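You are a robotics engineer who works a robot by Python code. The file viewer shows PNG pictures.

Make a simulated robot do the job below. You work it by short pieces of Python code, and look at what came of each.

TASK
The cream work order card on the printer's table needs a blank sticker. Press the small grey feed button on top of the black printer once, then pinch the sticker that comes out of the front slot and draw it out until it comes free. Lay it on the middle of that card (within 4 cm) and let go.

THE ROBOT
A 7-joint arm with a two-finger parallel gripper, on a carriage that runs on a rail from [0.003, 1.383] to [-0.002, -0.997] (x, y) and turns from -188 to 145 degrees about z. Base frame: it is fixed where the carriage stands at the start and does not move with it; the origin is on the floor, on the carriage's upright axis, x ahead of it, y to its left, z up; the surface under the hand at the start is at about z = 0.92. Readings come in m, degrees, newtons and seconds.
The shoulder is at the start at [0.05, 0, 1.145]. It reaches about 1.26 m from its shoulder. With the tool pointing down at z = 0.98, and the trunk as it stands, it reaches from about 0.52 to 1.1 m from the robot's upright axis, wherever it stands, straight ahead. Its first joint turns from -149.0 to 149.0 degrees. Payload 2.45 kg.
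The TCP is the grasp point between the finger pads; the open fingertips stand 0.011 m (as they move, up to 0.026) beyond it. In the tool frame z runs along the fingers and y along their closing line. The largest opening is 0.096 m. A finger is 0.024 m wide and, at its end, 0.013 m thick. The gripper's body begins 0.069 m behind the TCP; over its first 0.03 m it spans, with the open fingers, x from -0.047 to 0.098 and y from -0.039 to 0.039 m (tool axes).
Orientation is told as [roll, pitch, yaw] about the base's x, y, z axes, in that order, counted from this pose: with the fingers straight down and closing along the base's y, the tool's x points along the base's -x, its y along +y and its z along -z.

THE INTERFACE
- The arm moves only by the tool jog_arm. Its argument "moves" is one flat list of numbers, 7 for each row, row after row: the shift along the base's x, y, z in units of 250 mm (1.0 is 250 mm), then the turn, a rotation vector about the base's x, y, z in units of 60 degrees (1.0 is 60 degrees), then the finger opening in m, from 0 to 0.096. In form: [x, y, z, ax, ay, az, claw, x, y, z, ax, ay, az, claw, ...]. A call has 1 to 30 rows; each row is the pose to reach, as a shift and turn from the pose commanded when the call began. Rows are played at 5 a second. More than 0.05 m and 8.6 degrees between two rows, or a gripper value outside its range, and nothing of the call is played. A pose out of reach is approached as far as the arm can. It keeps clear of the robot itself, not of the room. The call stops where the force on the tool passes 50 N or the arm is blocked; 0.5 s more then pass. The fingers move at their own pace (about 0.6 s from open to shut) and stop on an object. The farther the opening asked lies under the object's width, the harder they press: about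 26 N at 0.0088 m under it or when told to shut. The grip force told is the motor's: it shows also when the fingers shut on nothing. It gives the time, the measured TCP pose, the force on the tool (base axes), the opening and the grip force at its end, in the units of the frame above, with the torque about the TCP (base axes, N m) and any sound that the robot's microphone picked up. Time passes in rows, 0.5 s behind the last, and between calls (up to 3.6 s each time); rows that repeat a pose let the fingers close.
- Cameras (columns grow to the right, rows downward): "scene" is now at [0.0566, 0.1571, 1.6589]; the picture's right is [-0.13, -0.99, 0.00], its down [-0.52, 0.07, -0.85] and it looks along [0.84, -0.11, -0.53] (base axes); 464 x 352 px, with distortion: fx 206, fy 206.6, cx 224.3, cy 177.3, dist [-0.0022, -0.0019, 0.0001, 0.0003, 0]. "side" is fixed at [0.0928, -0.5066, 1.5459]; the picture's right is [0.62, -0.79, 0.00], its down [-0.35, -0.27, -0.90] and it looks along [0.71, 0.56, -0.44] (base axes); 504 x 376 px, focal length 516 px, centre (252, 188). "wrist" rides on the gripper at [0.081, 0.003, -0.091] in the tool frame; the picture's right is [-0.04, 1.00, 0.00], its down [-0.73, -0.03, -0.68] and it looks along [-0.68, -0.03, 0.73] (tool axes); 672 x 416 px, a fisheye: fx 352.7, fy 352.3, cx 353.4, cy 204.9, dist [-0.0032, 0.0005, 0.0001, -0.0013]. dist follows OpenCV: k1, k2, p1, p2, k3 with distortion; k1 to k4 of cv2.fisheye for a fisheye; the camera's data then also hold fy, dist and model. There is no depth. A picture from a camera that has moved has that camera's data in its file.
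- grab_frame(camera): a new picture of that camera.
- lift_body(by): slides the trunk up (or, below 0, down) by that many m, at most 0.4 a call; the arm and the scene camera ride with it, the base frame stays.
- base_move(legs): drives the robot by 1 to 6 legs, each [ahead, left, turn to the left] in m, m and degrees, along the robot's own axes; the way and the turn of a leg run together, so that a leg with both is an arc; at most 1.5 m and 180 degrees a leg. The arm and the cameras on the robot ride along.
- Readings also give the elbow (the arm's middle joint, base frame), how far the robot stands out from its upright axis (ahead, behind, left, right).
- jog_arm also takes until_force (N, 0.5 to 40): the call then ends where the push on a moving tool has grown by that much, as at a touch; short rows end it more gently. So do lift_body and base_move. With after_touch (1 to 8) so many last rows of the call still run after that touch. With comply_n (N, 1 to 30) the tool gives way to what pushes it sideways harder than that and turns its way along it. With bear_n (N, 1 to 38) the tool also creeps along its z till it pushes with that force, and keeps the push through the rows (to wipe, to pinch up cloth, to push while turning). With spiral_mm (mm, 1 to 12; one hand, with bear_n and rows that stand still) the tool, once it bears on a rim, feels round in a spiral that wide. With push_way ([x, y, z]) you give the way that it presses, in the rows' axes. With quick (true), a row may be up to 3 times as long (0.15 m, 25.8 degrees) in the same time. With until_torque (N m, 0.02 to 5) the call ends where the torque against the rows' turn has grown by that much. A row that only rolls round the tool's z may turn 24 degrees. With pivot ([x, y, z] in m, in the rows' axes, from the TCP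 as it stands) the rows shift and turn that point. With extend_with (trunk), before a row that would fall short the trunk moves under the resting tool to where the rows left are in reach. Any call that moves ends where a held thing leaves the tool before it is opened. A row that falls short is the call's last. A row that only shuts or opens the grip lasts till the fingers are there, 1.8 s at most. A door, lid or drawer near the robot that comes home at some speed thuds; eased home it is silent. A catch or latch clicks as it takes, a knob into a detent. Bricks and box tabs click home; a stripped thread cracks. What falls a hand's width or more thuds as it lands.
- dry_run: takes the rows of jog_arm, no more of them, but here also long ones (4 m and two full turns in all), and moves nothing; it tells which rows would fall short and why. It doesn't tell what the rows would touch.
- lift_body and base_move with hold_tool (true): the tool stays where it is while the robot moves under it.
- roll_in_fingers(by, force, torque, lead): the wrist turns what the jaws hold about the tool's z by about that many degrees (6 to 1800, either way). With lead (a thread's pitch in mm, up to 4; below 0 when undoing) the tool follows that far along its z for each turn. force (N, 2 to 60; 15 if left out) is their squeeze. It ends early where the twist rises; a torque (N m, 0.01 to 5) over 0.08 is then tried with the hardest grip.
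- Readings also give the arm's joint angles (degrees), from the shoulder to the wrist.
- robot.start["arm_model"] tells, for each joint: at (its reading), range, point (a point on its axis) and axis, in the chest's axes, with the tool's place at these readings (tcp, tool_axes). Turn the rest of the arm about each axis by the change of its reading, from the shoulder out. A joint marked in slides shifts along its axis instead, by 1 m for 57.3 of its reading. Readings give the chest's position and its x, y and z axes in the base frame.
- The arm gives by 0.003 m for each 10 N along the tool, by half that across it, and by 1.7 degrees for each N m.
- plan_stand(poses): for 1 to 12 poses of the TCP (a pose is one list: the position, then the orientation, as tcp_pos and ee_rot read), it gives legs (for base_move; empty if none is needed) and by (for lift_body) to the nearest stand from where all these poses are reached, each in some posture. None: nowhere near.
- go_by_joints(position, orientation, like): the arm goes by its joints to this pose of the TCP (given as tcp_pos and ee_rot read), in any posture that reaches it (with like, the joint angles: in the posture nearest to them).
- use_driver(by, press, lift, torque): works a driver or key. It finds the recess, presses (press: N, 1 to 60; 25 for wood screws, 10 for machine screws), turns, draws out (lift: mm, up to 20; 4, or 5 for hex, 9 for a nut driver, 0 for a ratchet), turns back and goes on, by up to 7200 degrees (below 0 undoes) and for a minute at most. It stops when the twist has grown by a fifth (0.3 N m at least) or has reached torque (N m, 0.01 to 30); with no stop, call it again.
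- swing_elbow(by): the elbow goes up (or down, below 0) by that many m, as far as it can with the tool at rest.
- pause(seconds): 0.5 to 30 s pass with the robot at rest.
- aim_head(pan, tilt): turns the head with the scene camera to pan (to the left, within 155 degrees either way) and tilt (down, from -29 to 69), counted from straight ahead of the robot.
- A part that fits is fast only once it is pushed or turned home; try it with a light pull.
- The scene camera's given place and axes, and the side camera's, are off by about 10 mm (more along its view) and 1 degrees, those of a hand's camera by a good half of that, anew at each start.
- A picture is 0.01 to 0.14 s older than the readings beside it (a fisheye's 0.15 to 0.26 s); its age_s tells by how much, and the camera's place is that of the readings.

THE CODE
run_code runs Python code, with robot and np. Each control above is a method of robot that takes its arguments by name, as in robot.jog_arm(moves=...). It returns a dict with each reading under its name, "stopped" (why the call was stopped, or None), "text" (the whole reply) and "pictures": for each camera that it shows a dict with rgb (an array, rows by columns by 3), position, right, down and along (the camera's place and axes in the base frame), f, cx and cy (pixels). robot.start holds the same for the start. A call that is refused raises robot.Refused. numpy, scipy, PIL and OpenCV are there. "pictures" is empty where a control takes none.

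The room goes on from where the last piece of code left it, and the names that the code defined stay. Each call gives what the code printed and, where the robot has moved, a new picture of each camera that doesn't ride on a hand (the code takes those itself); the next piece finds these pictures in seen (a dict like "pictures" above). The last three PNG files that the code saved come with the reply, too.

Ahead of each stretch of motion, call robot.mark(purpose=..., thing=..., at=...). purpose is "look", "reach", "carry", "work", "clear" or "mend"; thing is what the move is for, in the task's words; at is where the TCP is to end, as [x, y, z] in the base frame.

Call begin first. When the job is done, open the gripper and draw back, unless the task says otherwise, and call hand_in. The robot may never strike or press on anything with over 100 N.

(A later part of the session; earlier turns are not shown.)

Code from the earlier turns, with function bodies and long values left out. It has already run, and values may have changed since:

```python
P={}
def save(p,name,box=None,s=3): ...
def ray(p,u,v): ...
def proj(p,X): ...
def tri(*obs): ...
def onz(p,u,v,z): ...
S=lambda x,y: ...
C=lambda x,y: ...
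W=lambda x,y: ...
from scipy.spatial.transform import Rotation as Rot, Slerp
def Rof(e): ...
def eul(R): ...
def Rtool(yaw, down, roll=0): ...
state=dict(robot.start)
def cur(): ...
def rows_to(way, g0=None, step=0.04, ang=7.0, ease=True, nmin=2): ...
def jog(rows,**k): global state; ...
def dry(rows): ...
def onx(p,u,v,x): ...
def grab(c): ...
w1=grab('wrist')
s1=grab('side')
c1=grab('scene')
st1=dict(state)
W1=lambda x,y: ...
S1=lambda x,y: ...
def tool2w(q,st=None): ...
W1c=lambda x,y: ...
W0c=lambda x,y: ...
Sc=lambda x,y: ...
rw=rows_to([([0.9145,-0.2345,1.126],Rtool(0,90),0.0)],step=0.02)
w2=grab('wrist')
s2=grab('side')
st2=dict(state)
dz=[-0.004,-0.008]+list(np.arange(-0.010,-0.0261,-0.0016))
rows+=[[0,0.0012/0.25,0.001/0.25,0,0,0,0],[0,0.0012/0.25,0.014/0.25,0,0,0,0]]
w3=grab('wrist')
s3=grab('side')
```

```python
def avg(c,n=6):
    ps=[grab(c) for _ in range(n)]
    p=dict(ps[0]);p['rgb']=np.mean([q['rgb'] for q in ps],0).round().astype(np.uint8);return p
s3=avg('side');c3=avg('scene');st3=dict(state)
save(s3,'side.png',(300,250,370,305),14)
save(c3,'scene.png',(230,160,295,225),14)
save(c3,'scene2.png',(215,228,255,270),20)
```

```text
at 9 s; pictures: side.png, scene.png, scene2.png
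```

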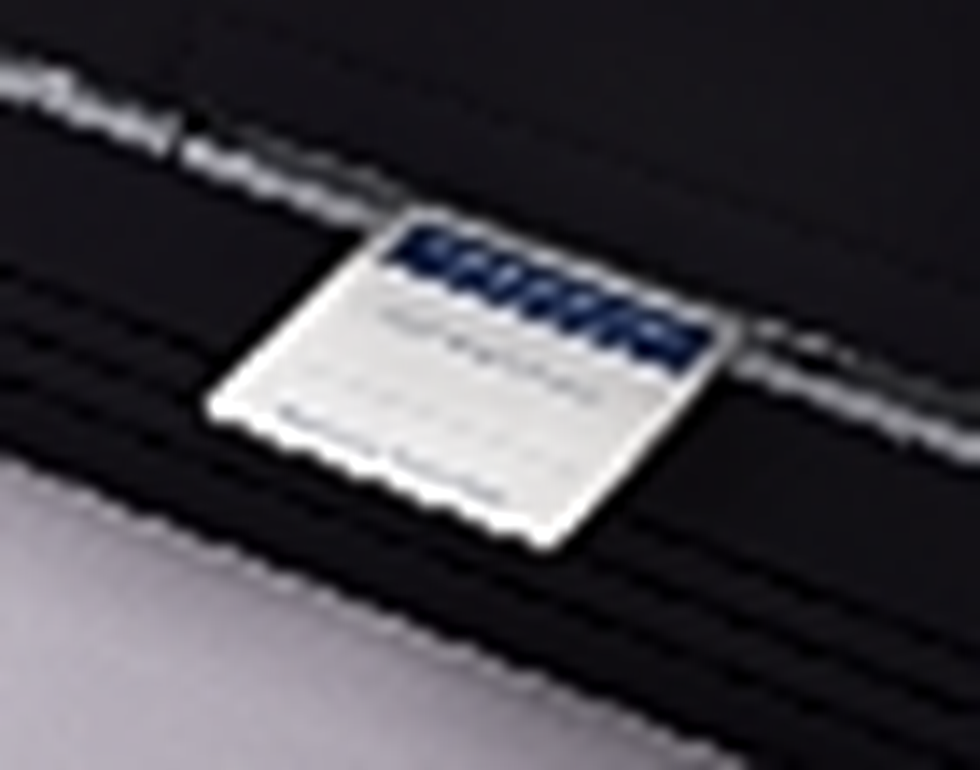

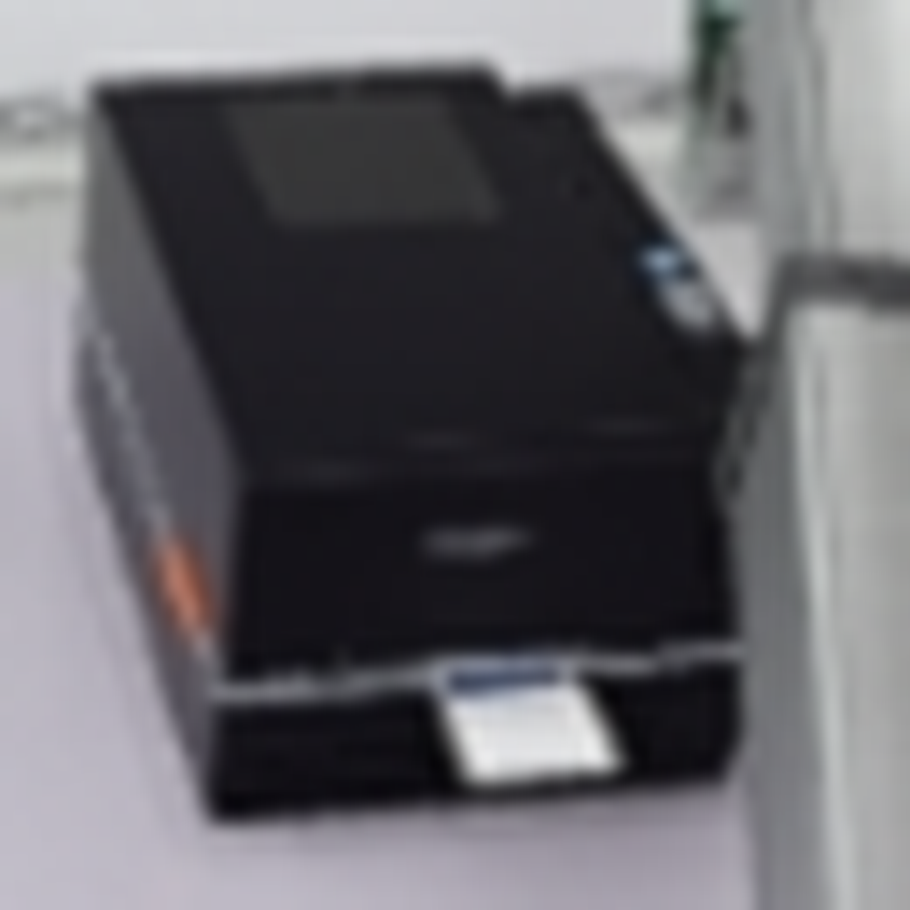

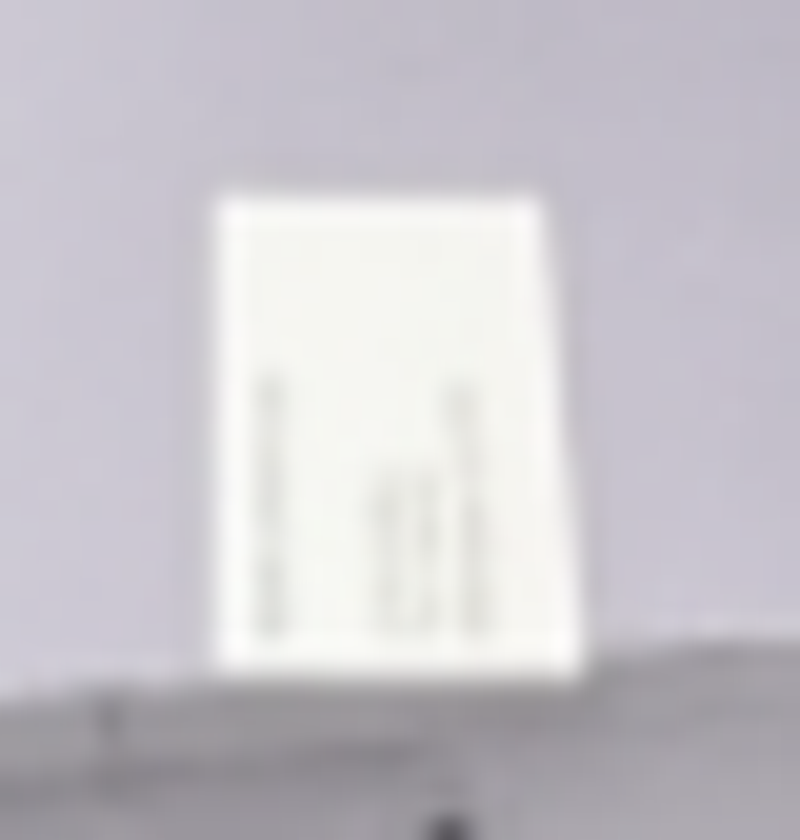

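```python
from scipy.optimize import least_squares
def px(x,y,ox,oy,s): return (ox+(x+.5)/s-.5,oy+(y+.5)/s-.5)
w0=P['wrist']; st0=dict(robot.start)
Sa=lambda x,y:('side',s3,None,px(x,y,270,150,5))
Sb=lambda x,y:('side',s3,None,px(x,y,300,250,14))
Sd=lambda x,y:('side',s3,None,px(x,y,140,260,7))
Se=lambda x,y:('side',s3,None,px(x,y,0,0,2.5))
Ca=lambda x,y:('scene',c3,None,px(x,y,230,160,14))
Cb=lambda x,y:('scene',c3,None,px(x,y,215,228,20))
Cc=lambda x,y:('scene',c3,None,px(x,y,150,140,5))
Ww=lambda w,st,x,y:('wrist',w,st,px(x,y,0,0,2))
obs={
'button':[Sa(697,350),Ca(688,303),Ww(w0,st0,14,258),Ww(w1,st1,750,217),Ww(w3,st3,698,220)],
'led':[Sa(726,324),Ca(661,260),Ww(w0,st0,39,296),Ww(w1,st1,858,212),Ww(w3,st3,821,211),('wrist',w2,st2,px(984,323,220,60,5))],
'sNL':[Sb(200,410),Ca(470,785)],'sNR':[Sb(548,552),Ca(625,772)],
'sFL':[Sb(415,203),Ca(430,664)],'sFR':[Sb(742,325),Ca(578,656)],
'cFL':[Sd(534,188),Cb(215,195)],'cFR':[Sd(725,308),Cb(542,197)],'cNR':[Sd(368,547),Cb(588,680)],'cNL':[Sd(181,405),Cb(215,675)],
'pFLb':[Sa(124,655),Ca(213,822)],'pFRb':[Sa(595,838),Cc(662,377)],
'pBLt':[Sa(452,66),Ca(90,80),Ww(w0,st0,178,484)],
'logo':[Sa(328,451),Ca(475,541)],
'winFL':[Sa(437,187),Ca(277,223),Ww(w0,st0,215,322)],
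'winFR':[Sa(643,245),Ca(502,215),Ww(w0,st0,115,342),Ww(w1,st1,1028,45)],
'tBL':[Se(508,390),('scene',c3,None,(142.5,183.3)),Ww(w0,st0,1146,401)],
}
known=[(('side',s1,None,px(437,595,340,100,6)),tool2w([-0.012,-0.012,0.025],st1)[0]),
(('side',s1,None,px(355,572,340,100,6)),tool2w([0.012,-0.012,0.025],st1)[0]),
(('side',s2,None,px(368,468,380,170,10)),tool2w([-0.012,-0.012,0.025],st2)[0]),
(('side',s2,None,px(230,425,380,170,10)),tool2w([0.012,-0.012,0.025],st2)[0]),
(Se(628,274),tool2w([0.012,-0.060,0.011],st0)[0]),
(Se(526,250),tool2w([0.012,0.060,0.011],st0)[0]),
(Ww(w1,st1,691,263),tool2w([0.012,0,0.026],st1)[0]),
]
cams=['side','scene','wrist']
def fixcam(kind,p,th):
    t=th[6*cams.index(kind):6*cams.index(kind)+6]
    B=np.array([p['right'],p['down'],p['along']]).T
    B2=B@Rot.from_rotvec(t[3:]).as_matrix()
    q=dict(p);q['position']=p['position']+B@t[:3];q['right'],q['down'],q['along']=B2.T;return q
def solve(extra=None):
    names=list(obs)
    X0=np.array([tri(*[(o[1],*o[3]) for o in obs[n]])[0] for n in names])
    sig=np.r_[[.007,.007,.012],[.012]*3,[.007,.007,.012],[.012]*3,[.003,.003,.005],[.007]*3]
    def f(v):
        th=v[:18];X=dict(zip(names,v[18:].reshape(-1,3)));r=list(th/sig)
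        for n in names:
            for k,p,st,uv in obs[n]: r+=list((proj(fixcam(k,p,th),X[n])[0]-uv)/(1.2 if k=='wrist' else 0.5))
        for (k,p,st,uv),Y in known: r+=list((proj(fixcam(k,p,th),Y)[0]-uv)/(1.5 if k=='wrist' else 0.8))
        r.append((X['button'][2]-1.0865)/0.002)
        zs=[X[n][2] for n in ['cFL','cFR','cNR','cNL','tBL']]
        r+=list((np.array(zs)-np.mean(zs))/0.001); r.append((np.mean(zs)-0.92)/0.005)
        if extra: r+=extra(X)
        return np.array(r)
    s=least_squares(f,np.r_[np.zeros(18),X0.ravel()],loss='soft_l1',x_scale=0.01)
    return s.x[:18],dict(zip(names,s.x[18:].reshape(-1,3))),s
np.set_printoptions(suppress=True,precision=4,linewidth=160)
th,X,s=solve()
print(th.reshape(3,6),s.cost)
for n in X: print(n,X[n],[ (proj(fixcam(k,p,th),X[n])[0]-uv).round(1).tolist() for k,p,st,uv in obs[n]])
for (k,p,st,uv),Y in known: print(k,(proj(fixcam(k,p,th),Y)[0]-uv).round(1))
```

```text
[[-0.0037 -0.0019 -0.0006  0.002   0.0142  0.0079]
 [ 0.0056 -0.0025 -0.0014 -0.0008 -0.0056 -0.0226]
 [ 0.001   0.0001  0.0076  0.0056 -0.0004  0.0029]] 75.22070825560093
button [ 0.9131 -0.2345  1.086 ] [[0.1, -0.2], [-0.2, -0.3], [0.7, -0.5], [-2.2, 0.7], [1.0, -0.4]]
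led [ 0.9426 -0.234   1.0834] [[0.0, -0.0], [-0.2, 0.2], [0.1, -0.3], [-0.6, -0.6], [0.9, -0.8], [-0.1, 3.9]]
sNL [ 0.7711 -0.1253  0.9887] [[-0.1, 0.1], [0.0, -0.4]]
sNR [ 0.7671 -0.1781  0.9927] [[-0.0, 0.1], [0.0, -0.3]]
sFL [ 0.8266 -0.1254  0.9912] [[0.0, -0.1], [-0.0, 0.3]]
sFR [ 0.8201 -0.1772  0.997 ] [[0.0, -0.0], [-0.0, 0.2]]
cFL [0.7143 0.063  0.9205] [[0.0, 0.1], [-0.1, -0.1]]
cFR [ 0.7056 -0.013   0.9204] [[0.0, -0.0], [0.0, 0.1]]
cNR [0.5789 0.0003 0.9203] [[-0.0, -0.0], [0.1, -0.0]]
cNL [0.5882 0.0761 0.9202] [[-0.1, -0.0], [0.2, -0.1]]
pFLb [ 0.8252 -0.0511  0.9211] [[0.1, -0.1], [-0.0, 0.5]]
pFRb [ 0.8308 -0.2512  0.9249] [[0.0, -0.0], [-0.0, 0.0]]
pBLt [ 0.9944 -0.0908  1.1394] [[0.2, -3.1], [12.8, 0.1], [1.3, -32.5]]
logo [ 0.8249 -0.1346  1.0488] [[-0.0, 0.0], [0.0, -0.0]]
winFL [ 0.9804 -0.0956  1.0841] [[-0.2, 0.3], [0.1, 0.1], [-0.4, 1.6]]
winFR [ 0.9832 -0.185   1.084 ] [[0.4, 0.2], [0.0, -0.3], [-1.2, 0.5], [-0.1, -1.1]]
tBL [1.2059 0.5434 0.9205] [[0.0, 0.1], [-0.3, 0.1], [-0.4, 0.0]]
side [-0.9  0. ]
side [-0.5 -0. ]
side [-0.6  0.1]
side [0.3 0.5]
side [3.3 0.5]
side [-0.9 -0.2]
wrist [0.4 1. ]
at 9 s; pictures: none, as the robot has not moved
```

```python
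obs.pop('pBLt')
def extra(X): return [(X['sNL'][2]-X['sNR'][2])/0.001,(X['sFL'][2]-X['sFR'][2])/0.001]
th,X,s=solve(extra)
print(th.reshape(3,6),s.cost)
for n in X: print(n,X[n])
am=robot.start['arm_model']
def fk(q):
    p=np.array(am['tcp'],float);R=np.array(am['tool_axes'],float).T
    for i in range(6,-1,-1):
        a=np.array(am['axis'][i],float);a/=np.linalg.norm(a);d=q[i]-am['at'][i]
        if am['slides'][i]: p=p+a*d/57.3
        else:
            M=Rot.from_rotvec(a*np.radians(d)).as_matrix();o=np.array(am['point'][i]);p=o+M@(p-o);R=M@R
    return p+np.array(state['chest position']),R
def follow(rows):
    p0,Rc=cur();q=np.array(state['joint angles'],float)
    for r in rows:
        p=p0+r[:3]*.25;R=Rot.from_rotvec(np.radians(r[3:6]*60)).as_matrix()@Rc
        def f(v):
            a,B=fk(np.r_[v[:3],v[2],v[3:]]);return np.r_[(a-p)*5,Rot.from_matrix(B@R.T).as_rotvec()]
        v=least_squares(f,np.r_[q[:3],q[4:]]).x;q=np.r_[v[:3],v[2],v[3:]]
        print(p.round(3),'tip',(p+R[:,2]*.026).round(3),'wrist',(p-R[:,2]*.2166).round(3),q.round(0))
way=[([0.815,-0.20,1.155],Rtool(1.5,66),0.015),([0.738,-0.165,1.085],Rtool(1.5,34),0.03),([0.722,-0.152,0.996],Rtool(1.5,5),0.032)]
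rw=rows_to(way,g0=0.0,step=0.035,ang=6)
follow(rw);dry(rw)
```

```text
[[-0.0027 -0.0016 -0.0004  0.0022  0.0132  0.0075]
 [ 0.0053 -0.0025 -0.0023 -0.0006 -0.0063 -0.0231]
 [ 0.0009  0.0002  0.0065  0.0038  0.0004  0.0025]] 19.643369714243885
button [ 0.9132 -0.2344  1.0862]
led [ 0.9427 -0.2339  1.0836]
sNL [ 0.77   -0.1258  0.9899]
sNR [ 0.77   -0.1769  0.9902]
sFL [ 0.8245 -0.1264  0.9932]
sFR [ 0.8245 -0.1755  0.9935]
cFL [0.7151 0.0637 0.9196]
cFR [ 0.7065 -0.0125  0.9195]
cNR [0.5796 0.0007 0.9194]
cNL [0.5889 0.0766 0.9193]
pFLb [ 0.8262 -0.0505  0.9203]
pFRb [ 0.8317 -0.2509  0.9243]
logo [ 0.8259 -0.1342  1.0482]
winFL [ 0.9802 -0.0956  1.0844]
winFR [ 0.9836 -0.1848  1.0841]
tBL [1.2076 0.5457 0.9196]
[ 0.905 -0.231  1.151] tip [ 0.906 -0.231  1.125] wrist [ 0.898 -0.23   1.368] [  15.  104.   13.   13.    0. -102.   75.]
[ 0.885 -0.225  1.153] tip [ 0.888 -0.225  1.127] wrist [ 0.862 -0.224  1.368] [ 15. 105.  12.  12.   2. -99.  75.]
[ 0.861 -0.217  1.154] tip [ 0.866 -0.217  1.129] wrist [ 0.817 -0.217  1.366] [ 16. 105.  10.  10.   3. -94.  74.]
[ 0.838 -0.209  1.155] tip [ 0.846 -0.209  1.13 ] wrist [ 0.774 -0.21   1.362] [ 16. 106.   9.   9.   5. -89.  73.]
[ 0.819 -0.201  1.155] tip [ 0.829 -0.201  1.131] wrist [ 0.735 -0.204  1.355] [ 17. 106.   8.   8.   7. -85.  73.]
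[ 0.801 -0.194  1.153] tip [ 0.814 -0.194  1.13 ] wrist [ 0.698 -0.197  1.343] [ 17. 106.   7.   7.   9. -79.  72.]
[ 0.784 -0.187  1.144] tip [ 0.799 -0.187  1.123] wrist [ 0.663 -0.191  1.324] [ 17. 105.   6.   6.  11. -73.  71.]
[ 0.769 -0.18   1.131] tip [ 0.785 -0.18   1.111] wrist [ 0.631 -0.184  1.298] [ 18. 104.   5.   5.  13. -67.  70.]
[ 0.755 -0.174  1.116] tip [ 0.774 -0.174  1.097] wrist [ 0.601 -0.178  1.268] [ 18. 102.   4.   4.  16. -59.  68.]
[ 0.744 -0.169  1.099] tip [ 0.765 -0.168  1.083] wrist [ 0.577 -0.173  1.236] [ 18.  99.   3.   3.  19. -52.  65.]
[ 0.738 -0.165  1.084] tip [ 0.759 -0.164  1.07 ] wrist [ 0.557 -0.169  1.204] [ 18.  96.   2.   2.  24. -44.  61.]
[ 0.733 -0.161  1.069] tip [ 0.756 -0.161  1.057] wrist [ 0.542 -0.166  1.17 ] [ 19.  93.   2.   2.  31. -36.  54.]
[ 0.729 -0.158  1.053] tip [ 0.753 -0.158  1.043] wrist [ 0.528 -0.163  1.135] [ 19.  89.   1.   1.  42. -29.  44.]
[ 0.725 -0.155  1.035] tip [ 0.75  -0.155  1.028] wrist [ 0.518 -0.161  1.098] [ 19.  84.   1.   1.  59. -23.  27.]
[ 0.723 -0.153  1.017] tip [ 0.748 -0.153  1.012] wrist [ 0.511 -0.159  1.059] [ 19.  80.   1.   1.  85. -20.   1.]
[ 0.722 -0.152  1.003] tip [ 0.748 -0.152  1.   ] wrist [ 0.507 -0.158  1.029] [ 19.  76.   1.   1. 106. -21. -20.]
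[ 0.722 -0.152  0.996] tip [ 0.748 -0.151  0.994] wrist [ 0.506 -0.158  1.015] [ 19.  75.   1.   1. 115. -23. -28.]
every row is in reach
at 9 s; pictures: scene, side
```

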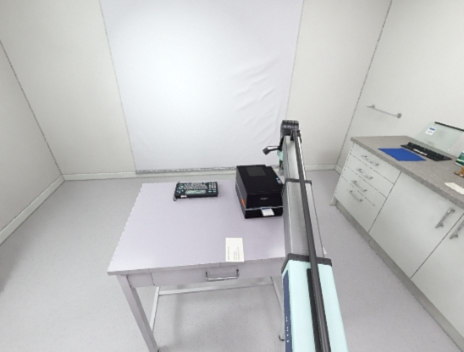

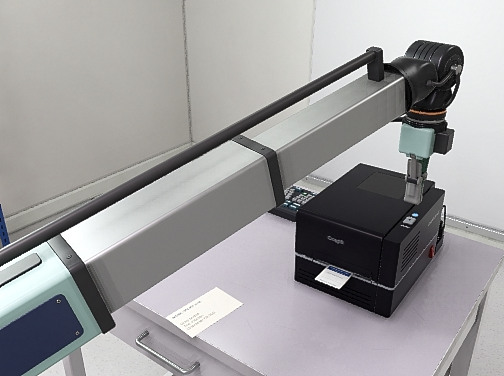

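```python
robot.mark(purpose='reach',thing='sticker in the front slot',at=[0.724,-0.152,0.993])
way=[([0.815,-0.20,1.155],Rtool(1.5,66),0.015),([0.738,-0.165,1.085],Rtool(1.5,34),0.03),([0.724,-0.152,0.993],Rtool(1.5,3.5),0.03)]
rw=rows_to(way,g0=0.0,step=0.035,ang=5.5)
r=jog(rw)
w4=avg('wrist',3);s4=avg('side',3);st4=dict(state)
save(w4,'wrist.png',None,2)
save(s4,'side.png',(100,150,400,376),4)
```

```text
t: 12.8
tcp_pos: [0.7245, -0.1523, 0.9917]
ee_rot: [86.9, 0.1, -88.2]
contact_force: [-0.2, 0.5, -0.3]
moment: [0.01, 0.02, -0.01]
grip_width: 0.0293
grip_force: 0.0
joint angles: [19.2, 73.8, 1.3, 1.3, 120.0, -24.4, -33.5]
elbow: [0.4156, -0.13, 1.0322]
joints allow a turn about the tool's z of: [200.0, -140.0]
trunk travel left (down, up): [-0.65, 0.06]
robot x, y, heading: [0.0013, -0.0003, -0.1]
stands out: [0.752, 0.267, 1.593, 1.208]
chest position: [0.0002, -0.0006, 1.146]
chest axes: [[1.0, 0.0, 0.0], [0.0, 1.0, 0.0], [0.0, 0.0, 1.0]]
head pan, tilt: [-7.2, 31.9]
at 13 s; pictures: scene, side, wrist.png, side.png
```

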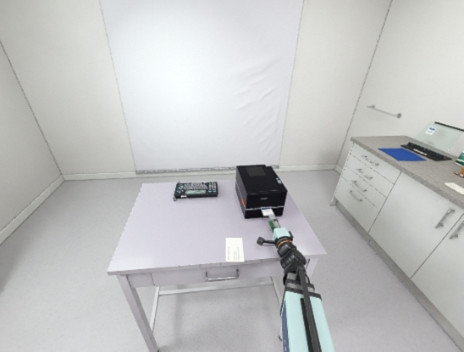

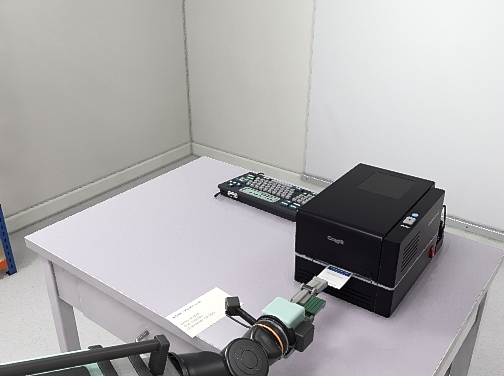

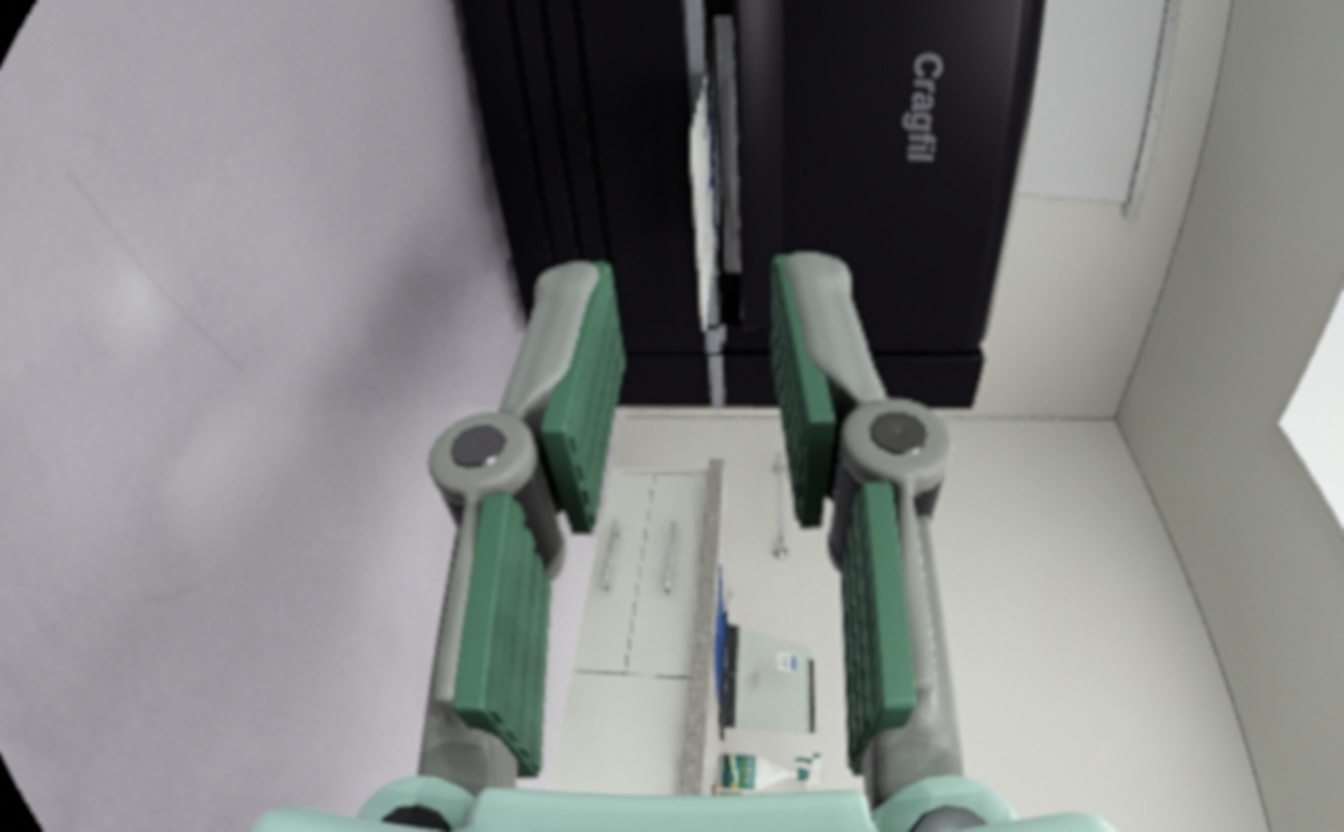

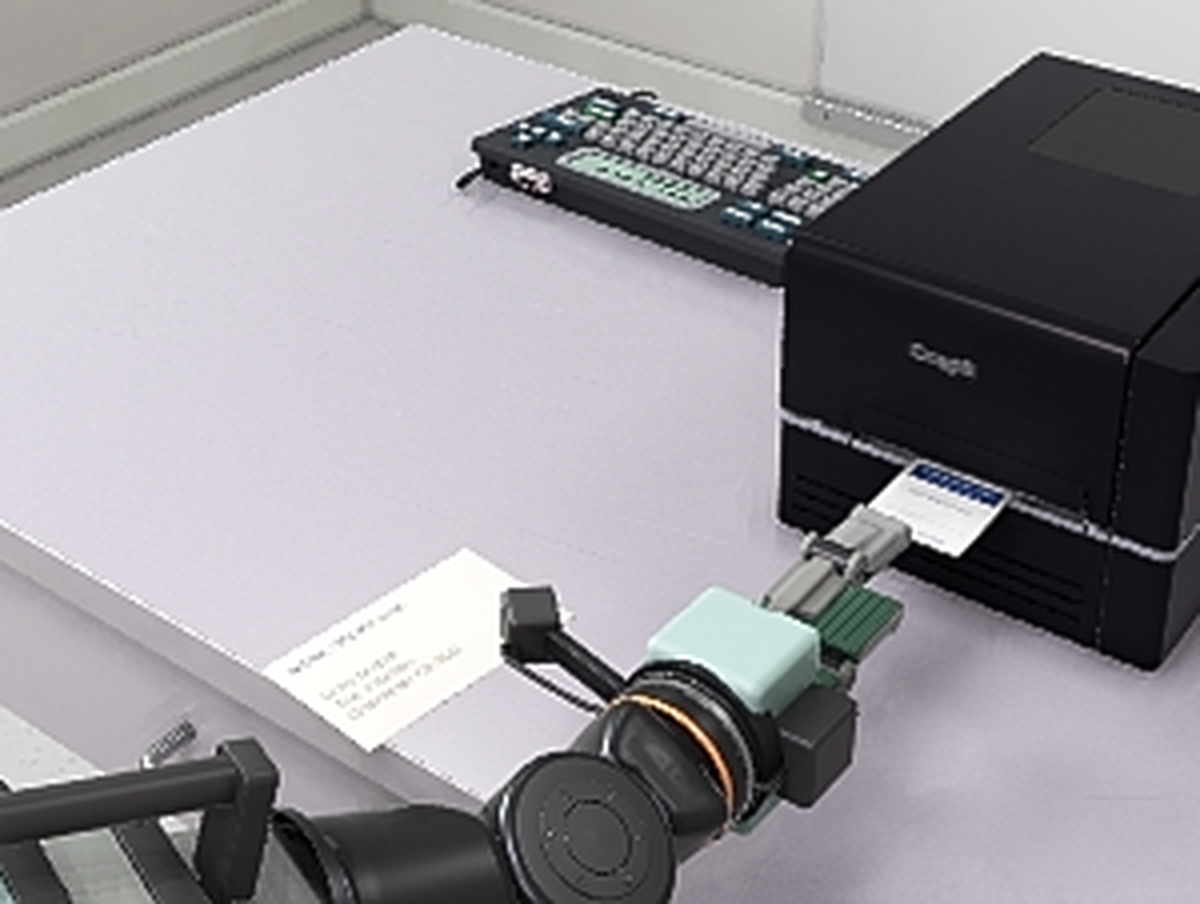

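```python
obs['sNL'].append(Ww(w4,st4,690,150)); obs['sNR'].append(Ww(w4,st4,703,329)); obs['sFL'].append(Ww(w4,st4,707,78)); obs['logo'].append(Ww(w4,st4,922,107))
th,X,s=solve(extra)
print(th.reshape(3,6),s.cost)
for n in ['sNL','sNR','sFL','sFR','logo','cFL','cFR','cNR','cNL']: print(n,X[n],[ (proj(fixcam(k,p,th),X[n])[0]-uv).round(1).tolist() for k,p,st,uv in obs[n]])
w=fixcam('wrist',w4,th)
for zt in (0.022,0.026):
  print((proj(w,tool2w([[0.012,0.0147,zt],[0.012,-0.0147,zt],[-0.012,0.0147,zt],[-0.012,-0.0147,zt]]))+.5)*2-.5)
save(w4,'wrist.png',(290,20,420,200),6)
```

```text
[[-0.0029 -0.0015  0.0019  0.0026  0.0141  0.0078]
 [ 0.0039 -0.0033 -0.001  -0.0005 -0.0056 -0.0212]
 [ 0.0009  0.      0.0061  0.0009 -0.0005  0.004 ]] 26.5848184114765
sNL [ 0.7715 -0.1257  0.9888] [[0.0, 0.4], [0.5, -0.3], [0.1, -0.4]]
sNR [ 0.7762 -0.1736  0.9885] [[-0.1, -1.1], [-1.2, -0.7], [-0.6, 1.1]]
sFL [ 0.8292 -0.1248  0.9895] [[0.2, 0.3], [0.1, 0.4], [0.9, -0.6]]
sFR [ 0.8302 -0.1731  0.9899] [[0.1, 0.2], [-1.2, 0.2]]
logo [ 0.828  -0.1328  1.048 ] [[-0.3, -0.4], [-0.2, -0.1], [-0.6, 0.8]]
cFL [0.7175 0.0646 0.9188] [[0.0, 0.1], [-0.1, -0.1]]
cFR [ 0.7087 -0.0116  0.9187] [[0.0, -0.0], [-0.0, 0.1]]
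cNR [0.5818 0.0017 0.9186] [[-0.0, -0.0], [0.1, -0.0]]
cNL [0.5912 0.0777 0.9185] [[-0.1, -0.0], [0.2, -0.2]]
[[775.8747 268.1606]
 [611.4759 274.7563]
 [774.0063 371.6379]
 [626.7091 376.702 ]]
[[774.1305 256.8929]
 [613.8667 263.3957]
 [772.5855 359.0909]
 [628.3964 364.1339]]
at 13 s; pictures: wrist.png
```

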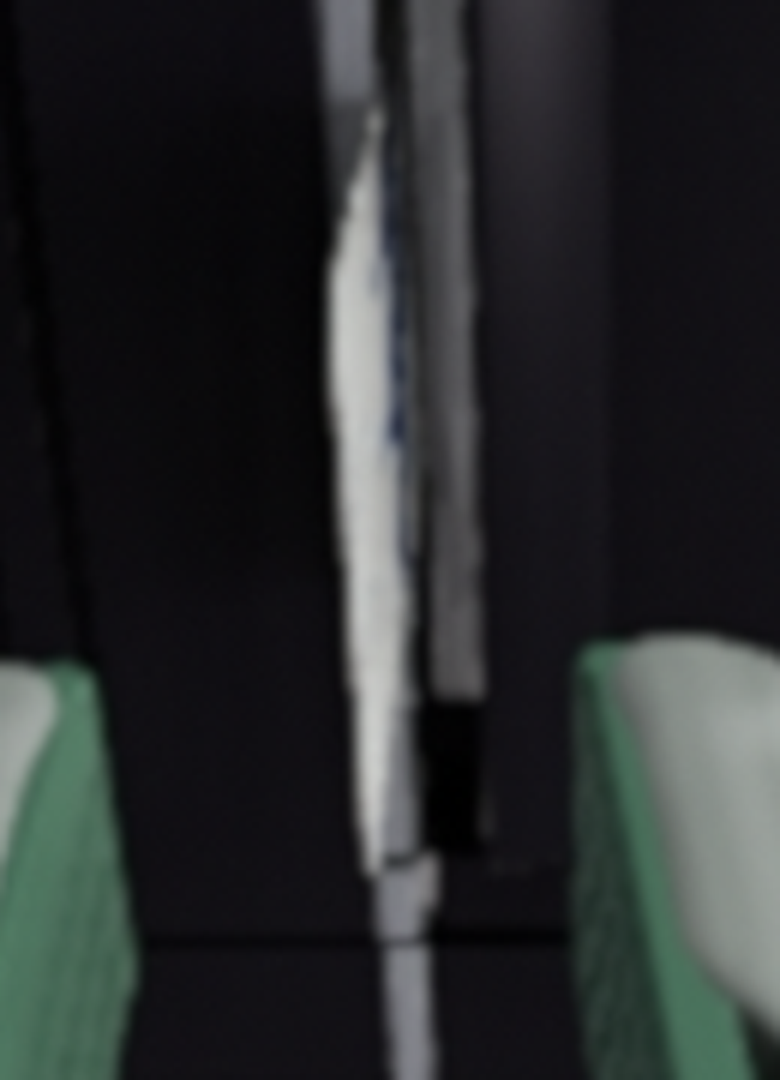

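```python
robot.mark(purpose='reach',thing='sticker in the front slot',at=[0.765,-0.150,0.9907])
p,R=cur()
rw=rows_to([([0.765,-0.150,0.9907],R,0.018)],g0=0.03,step=0.012)
last=rw[-1].copy(); add=[]
for g in (0.010,0.0,0.0,0.0):
    l=last.copy();l[6]=g;add.append(l)
r=jog(np.vstack([rw,add]))
w5=avg('wrist',3);s5=avg('side',3);st5=dict(state)
save(w5,'wrist.png',(220,20,480,280),4)
save(s5,'side.png',(280,240,380,330),9)
```

```text
t: 15.7
tcp_pos: [0.7651, -0.1499, 0.992]
ee_rot: [87.0, 0.1, -88.2]
contact_force: [0.8, -1.0, 2.1]
mean force: [-0.11, -0.19, 0.95]
moment: [0.01, -0.11, 0.03]
grip_width: 0.0005
grip_force: 21.2
joint angles: [17.5, 74.8, 2.3, 2.3, 120.7, -22.6, -33.7]
elbow: [0.4572, -0.1281, 1.0316]
joints allow a turn about the tool's z of: [200.0, -140.0]
trunk travel left (down, up): [-0.65, 0.06]
robot x, y, heading: [0.0013, -0.0003, -0.1]
stands out: [0.79, 0.267, 1.593, 1.208]
chest position: [0.0001, -0.0006, 1.146]
chest axes: [[1.0, 0.0, 0.0001], [0.0, 1.0, 0.0], [-0.0001, 0.0, 1.0]]
head pan, tilt: [-7.2, 31.9]
at 16 s; pictures: scene, side, wrist.png, side.png
```

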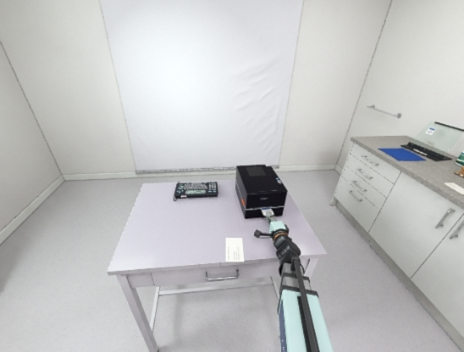

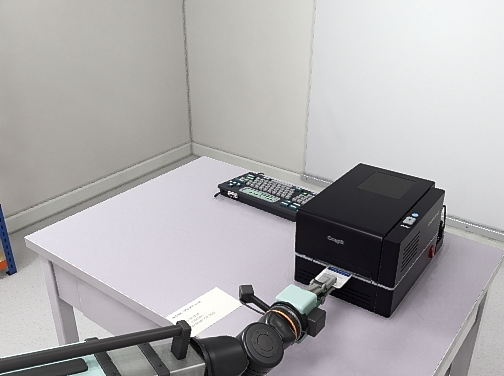

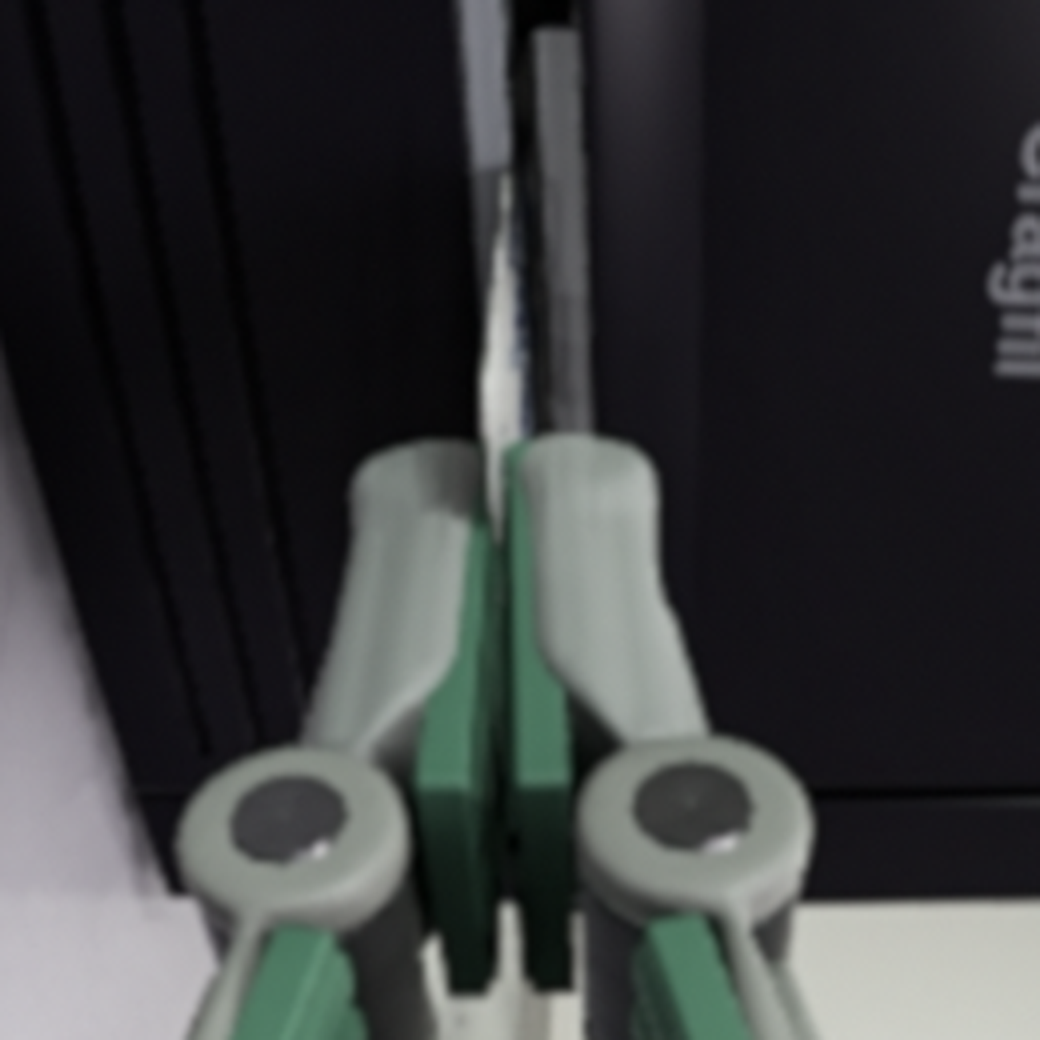

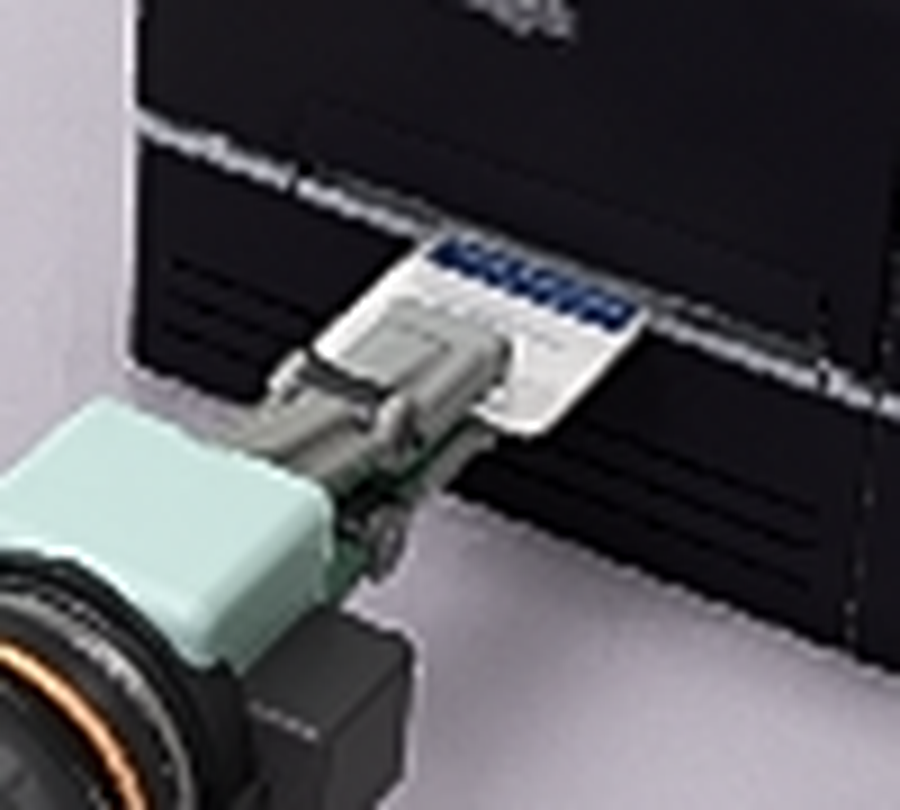

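```python
robot.mark(purpose='work',thing='sticker in the front slot',at=[0.715,-0.1513,0.992])
p,R=cur()
rw=rows_to([(p+[-0.05,-0.0014,0.0],R,0.0)],step=0.006)
r=jog(rw,until_force=18)
w6=avg('wrist',3);s6=avg('side',3);c6=avg('scene',3);st6=dict(state)
save(w6,'wrist.png',(220,0,480,260),4)
save(s6,'side.png',(265,245,365,335),9)
```

```text
t: 18.6
tcp_pos: [0.7144, -0.1528, 0.9905]
ee_rot: [86.8, 0.1, -88.2]
contact_force: [-0.4, 0.1, 0.4]
moment: [-0.04, 0.0, 0.02]
grip_width: 0.0005
grip_force: 20.9
joint angles: [19.5, 73.3, 1.0, 1.0, 120.4, -24.8, -34.0]
elbow: [0.4091, -0.1276, 1.0324]
joints allow a turn about the tool's z of: [200.0, -140.0]
trunk travel left (down, up): [-0.65, 0.06]
robot x, y, heading: [0.0013, -0.0003, -0.1]
stands out: [0.741, 0.267, 1.593, 1.208]
chest position: [0.0002, -0.0006, 1.146]
chest axes: [[1.0, 0.0, 0.0], [0.0, 1.0, 0.0], [0.0, 0.0, 1.0]]
head pan, tilt: [-7.2, 31.9]
at 19 s; pictures: scene, side, wrist.png, side.png
```

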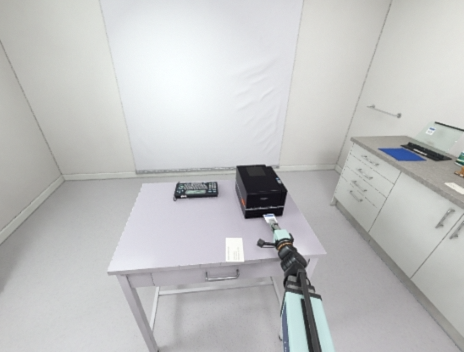

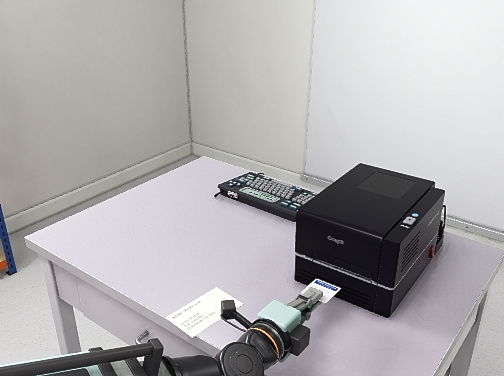

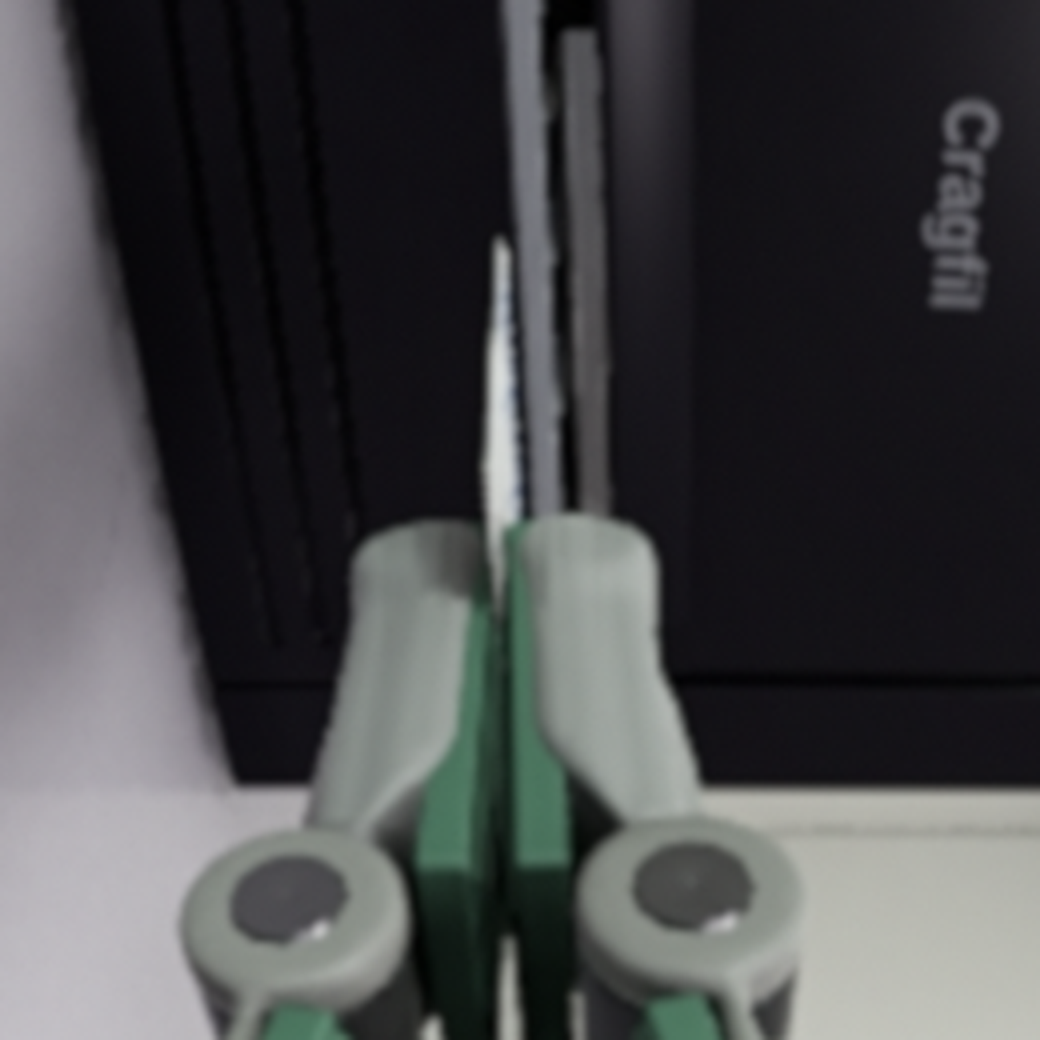

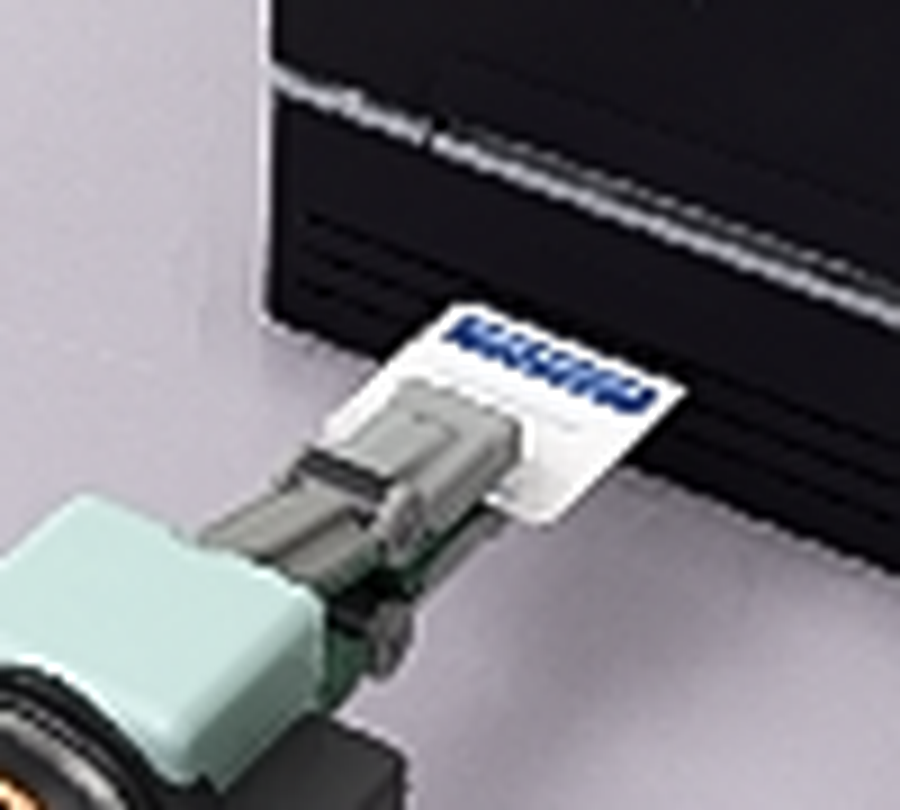

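```python
sc=fixcam('side',s6,th);wc=fixcam('wrist',w6,th)
p,R=cur()
def onplane(cam,uv,p0,n):
    o,d=ray(cam,*uv);return o+d*((p0-o)@n)/(d@n)
for nm,(x,y) in dict(FL=(455,300),FR=(690,388),NR=(545,530),NL=(318,432)).items():
    Y=onplane(sc,px(x,y,265,245,9),p,R[:,1]);print(nm,Y,R.T@(Y-p))
Y,e=tri((sc,*px(455,300,265,245,9)),(wc,*px(499,235,220,0,4)));print('FL tri',R.T@(Y-p),e)
Y,e=tri((sc,*px(318,432,265,245,9)),(wc,*px(483,470,220,0,4)));print('NL tri',R.T@(Y-p),e)
cc=np.mean([X[n] for n in ['cFL','cFR','cNR','cNL']],0);ax=(X['cFL']+X['cFR']-X['cNL']-X['cNR']);print(cc,np.degrees(np.arctan2(ax[1],ax[0])))
```

```text
FL [ 0.7788 -0.1241  0.9869] [0.0267 0.     0.0654]
FR [ 0.7819 -0.1759  0.9867] [-0.0252  0.      0.0669]
NR [ 0.7227 -0.1773  0.99  ] [-0.0247 -0.      0.0075]
NL [ 0.7219 -0.1274  0.9901] [ 0.0251 -0.      0.0083]
FL tri [ 0.027  -0.0012  0.0666] [0.0005, 0.0005]
NL tri [ 0.0266 -0.0018  0.011 ] [0.0001, 0.0001]
[0.6498 0.0331 0.9187] -5.945119678291818
at 19 s; pictures: none, as the robot has not moved
```

```python
hd=84.0;h=np.array([np.cos(np.radians(hd)),np.sin(np.radians(hd)),0])
Rl=Rtool(hd,45)
edge=np.r_[cc[:2],0.9195]+0.031*h
play=edge-Rl@np.array([0.0008,-0.001,0.066])
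print(play)
way=[([0.682,-0.065,1.005],Rtool(44,27),0.0),(play+[0,0,0.012],Rl,0.0)]
rw=rows_to(way,step=0.03,ang=6)
follow(rw);dry(rw)
```

```text
[0.649  0.0181 0.9669]
[ 0.713 -0.149  0.992] tip [ 0.739 -0.148  0.99 ] wrist [ 0.498 -0.162  1.008] [ 20.  74.   1.   1. 115. -26. -30.]
[ 0.71  -0.142  0.995] tip [ 0.736 -0.138  0.992] wrist [ 0.497 -0.168  1.018] [ 21.  75.   1.   1. 105. -29. -21.]
[ 0.707 -0.131  0.998] tip [ 0.732 -0.126  0.994] wrist [ 0.497 -0.176  1.032] [ 21.  77.   1.   1.  94. -33. -12.]
[ 0.703 -0.121  1.   ] tip [ 0.727 -0.114  0.995] wrist [ 0.5   -0.182  1.045] [ 22.  78.   1.   1.  86. -38.  -6.]
[ 0.699 -0.111  1.002] tip [ 0.723 -0.102  0.996] wrist [ 0.504 -0.188  1.057] [ 22.  80.   1.   1.  79. -43.  -2.]
[ 0.695 -0.101  1.003] tip [ 0.718 -0.09   0.996] wrist [ 0.511 -0.193  1.069] [ 23.  81.   1.   1.  74. -49.   2.]
[ 0.692 -0.09   1.004] tip [ 0.712 -0.077  0.995] wrist [ 0.518 -0.196  1.08 ] [ 23.  83.   1.   1.  70. -54.   4.]
[ 0.688 -0.08   1.005] tip [ 0.707 -0.065  0.995] wrist [ 0.528 -0.198  1.09 ] [ 22.  84.   2.   2.  67. -59.   6.]
[ 0.684 -0.069  1.005] tip [ 0.701 -0.054  0.994] wrist [ 0.539 -0.199  1.1  ] [ 22.  85.   2.   2.  64. -64.   7.]
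[ 0.68  -0.059  1.005] tip [ 0.695 -0.042  0.992] wrist [ 0.549 -0.198  1.108] [ 22.  86.   2.   2.  61. -69.   6.]
[ 0.675 -0.048  1.004] tip [ 0.689 -0.03   0.99 ] wrist [ 0.56  -0.194  1.114] [ 21.  87.   2.   2.  59. -73.   5.]
[ 0.671 -0.037  1.001] tip [ 0.683 -0.019  0.987] wrist [ 0.571 -0.189  1.119] [ 20.  87.   3.   3.  57. -77.   3.]
[ 0.667 -0.027  0.998] tip [ 0.677 -0.008  0.983] wrist [ 0.583 -0.182  1.124] [ 19.  88.   3.   3.  54. -81.   2.]
[ 0.663 -0.016  0.995] tip [0.671 0.003 0.979] wrist [ 0.595 -0.173  1.127] [ 18.  88.   3.   3.  52. -84.   0.]
[ 0.658 -0.005  0.99 ] tip [0.664 0.014 0.973] wrist [ 0.607 -0.162  1.13 ] [ 16.  88.   3.   3.  50. -88.  -2.]
[0.654 0.006 0.985] tip [0.658 0.025 0.967] wrist [ 0.62  -0.15   1.131] [ 15.  89.   4.   4.  47. -91.  -4.]
[0.651 0.014 0.981] tip [0.653 0.033 0.963] wrist [ 0.629 -0.139  1.132] [ 13.  89.   4.   4.  46. -93.  -5.]
[0.649 0.018 0.979] tip [0.651 0.036 0.96 ] wrist [ 0.633 -0.134  1.132] [ 13.  89.   4.   4.  45. -94.  -6.]
every row is in reach
at 19 s; pictures: scene, side
```

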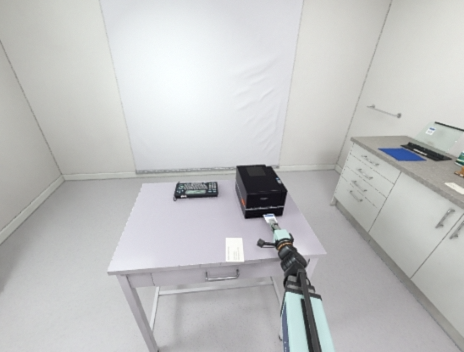

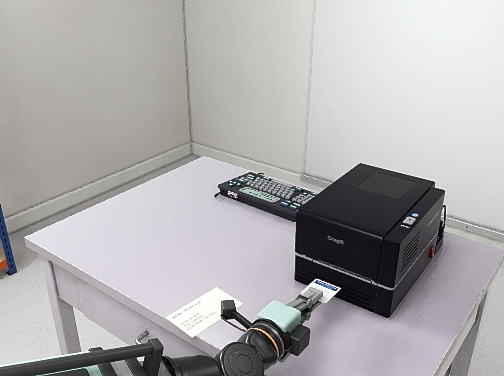

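```python
robot.mark(purpose='carry',thing='sticker to the cream work order card',at=[float(v) for v in play+[0,0,0.012]])
r=jog(rw)
w7=avg('wrist',3);s7=avg('side',3);c7=avg('scene',3);st7=dict(state)
save(w7,'wrist.png',None,2)
save(s7,'side.png',(150,250,270,350),8)
save(c7,'scene.png',(210,215,280,275),12)
```

```text
t: 22.7
tcp_pos: [0.6487, 0.0196, 0.9782]
ee_rot: [45.0, -0.1, -6.4]
contact_force: [1.1, 0.3, -0.4]
moment: [0.04, 0.02, -0.01]
grip_width: 0.0005
grip_force: 20.8
joint angles: [12.9, 88.8, 3.9, 3.9, 44.7, -93.8, -5.5]
elbow: [0.5356, -0.1114, 1.1332]
joints allow a turn about the tool's z of: [170.0, -160.0]
trunk travel left (down, up): [-0.65, 0.06]
robot x, y, heading: [0.0013, -0.0003, -0.1]
stands out: [0.691, 0.267, 1.593, 1.208]
chest position: [0.0002, -0.0006, 1.146]
chest axes: [[1.0, 0.0, 0.0], [0.0, 1.0, 0.0], [0.0, 0.0, 1.0]]
head pan, tilt: [-7.2, 31.9]
at 23 s; pictures: scene, side, wrist.png, side.png, scene.png
```

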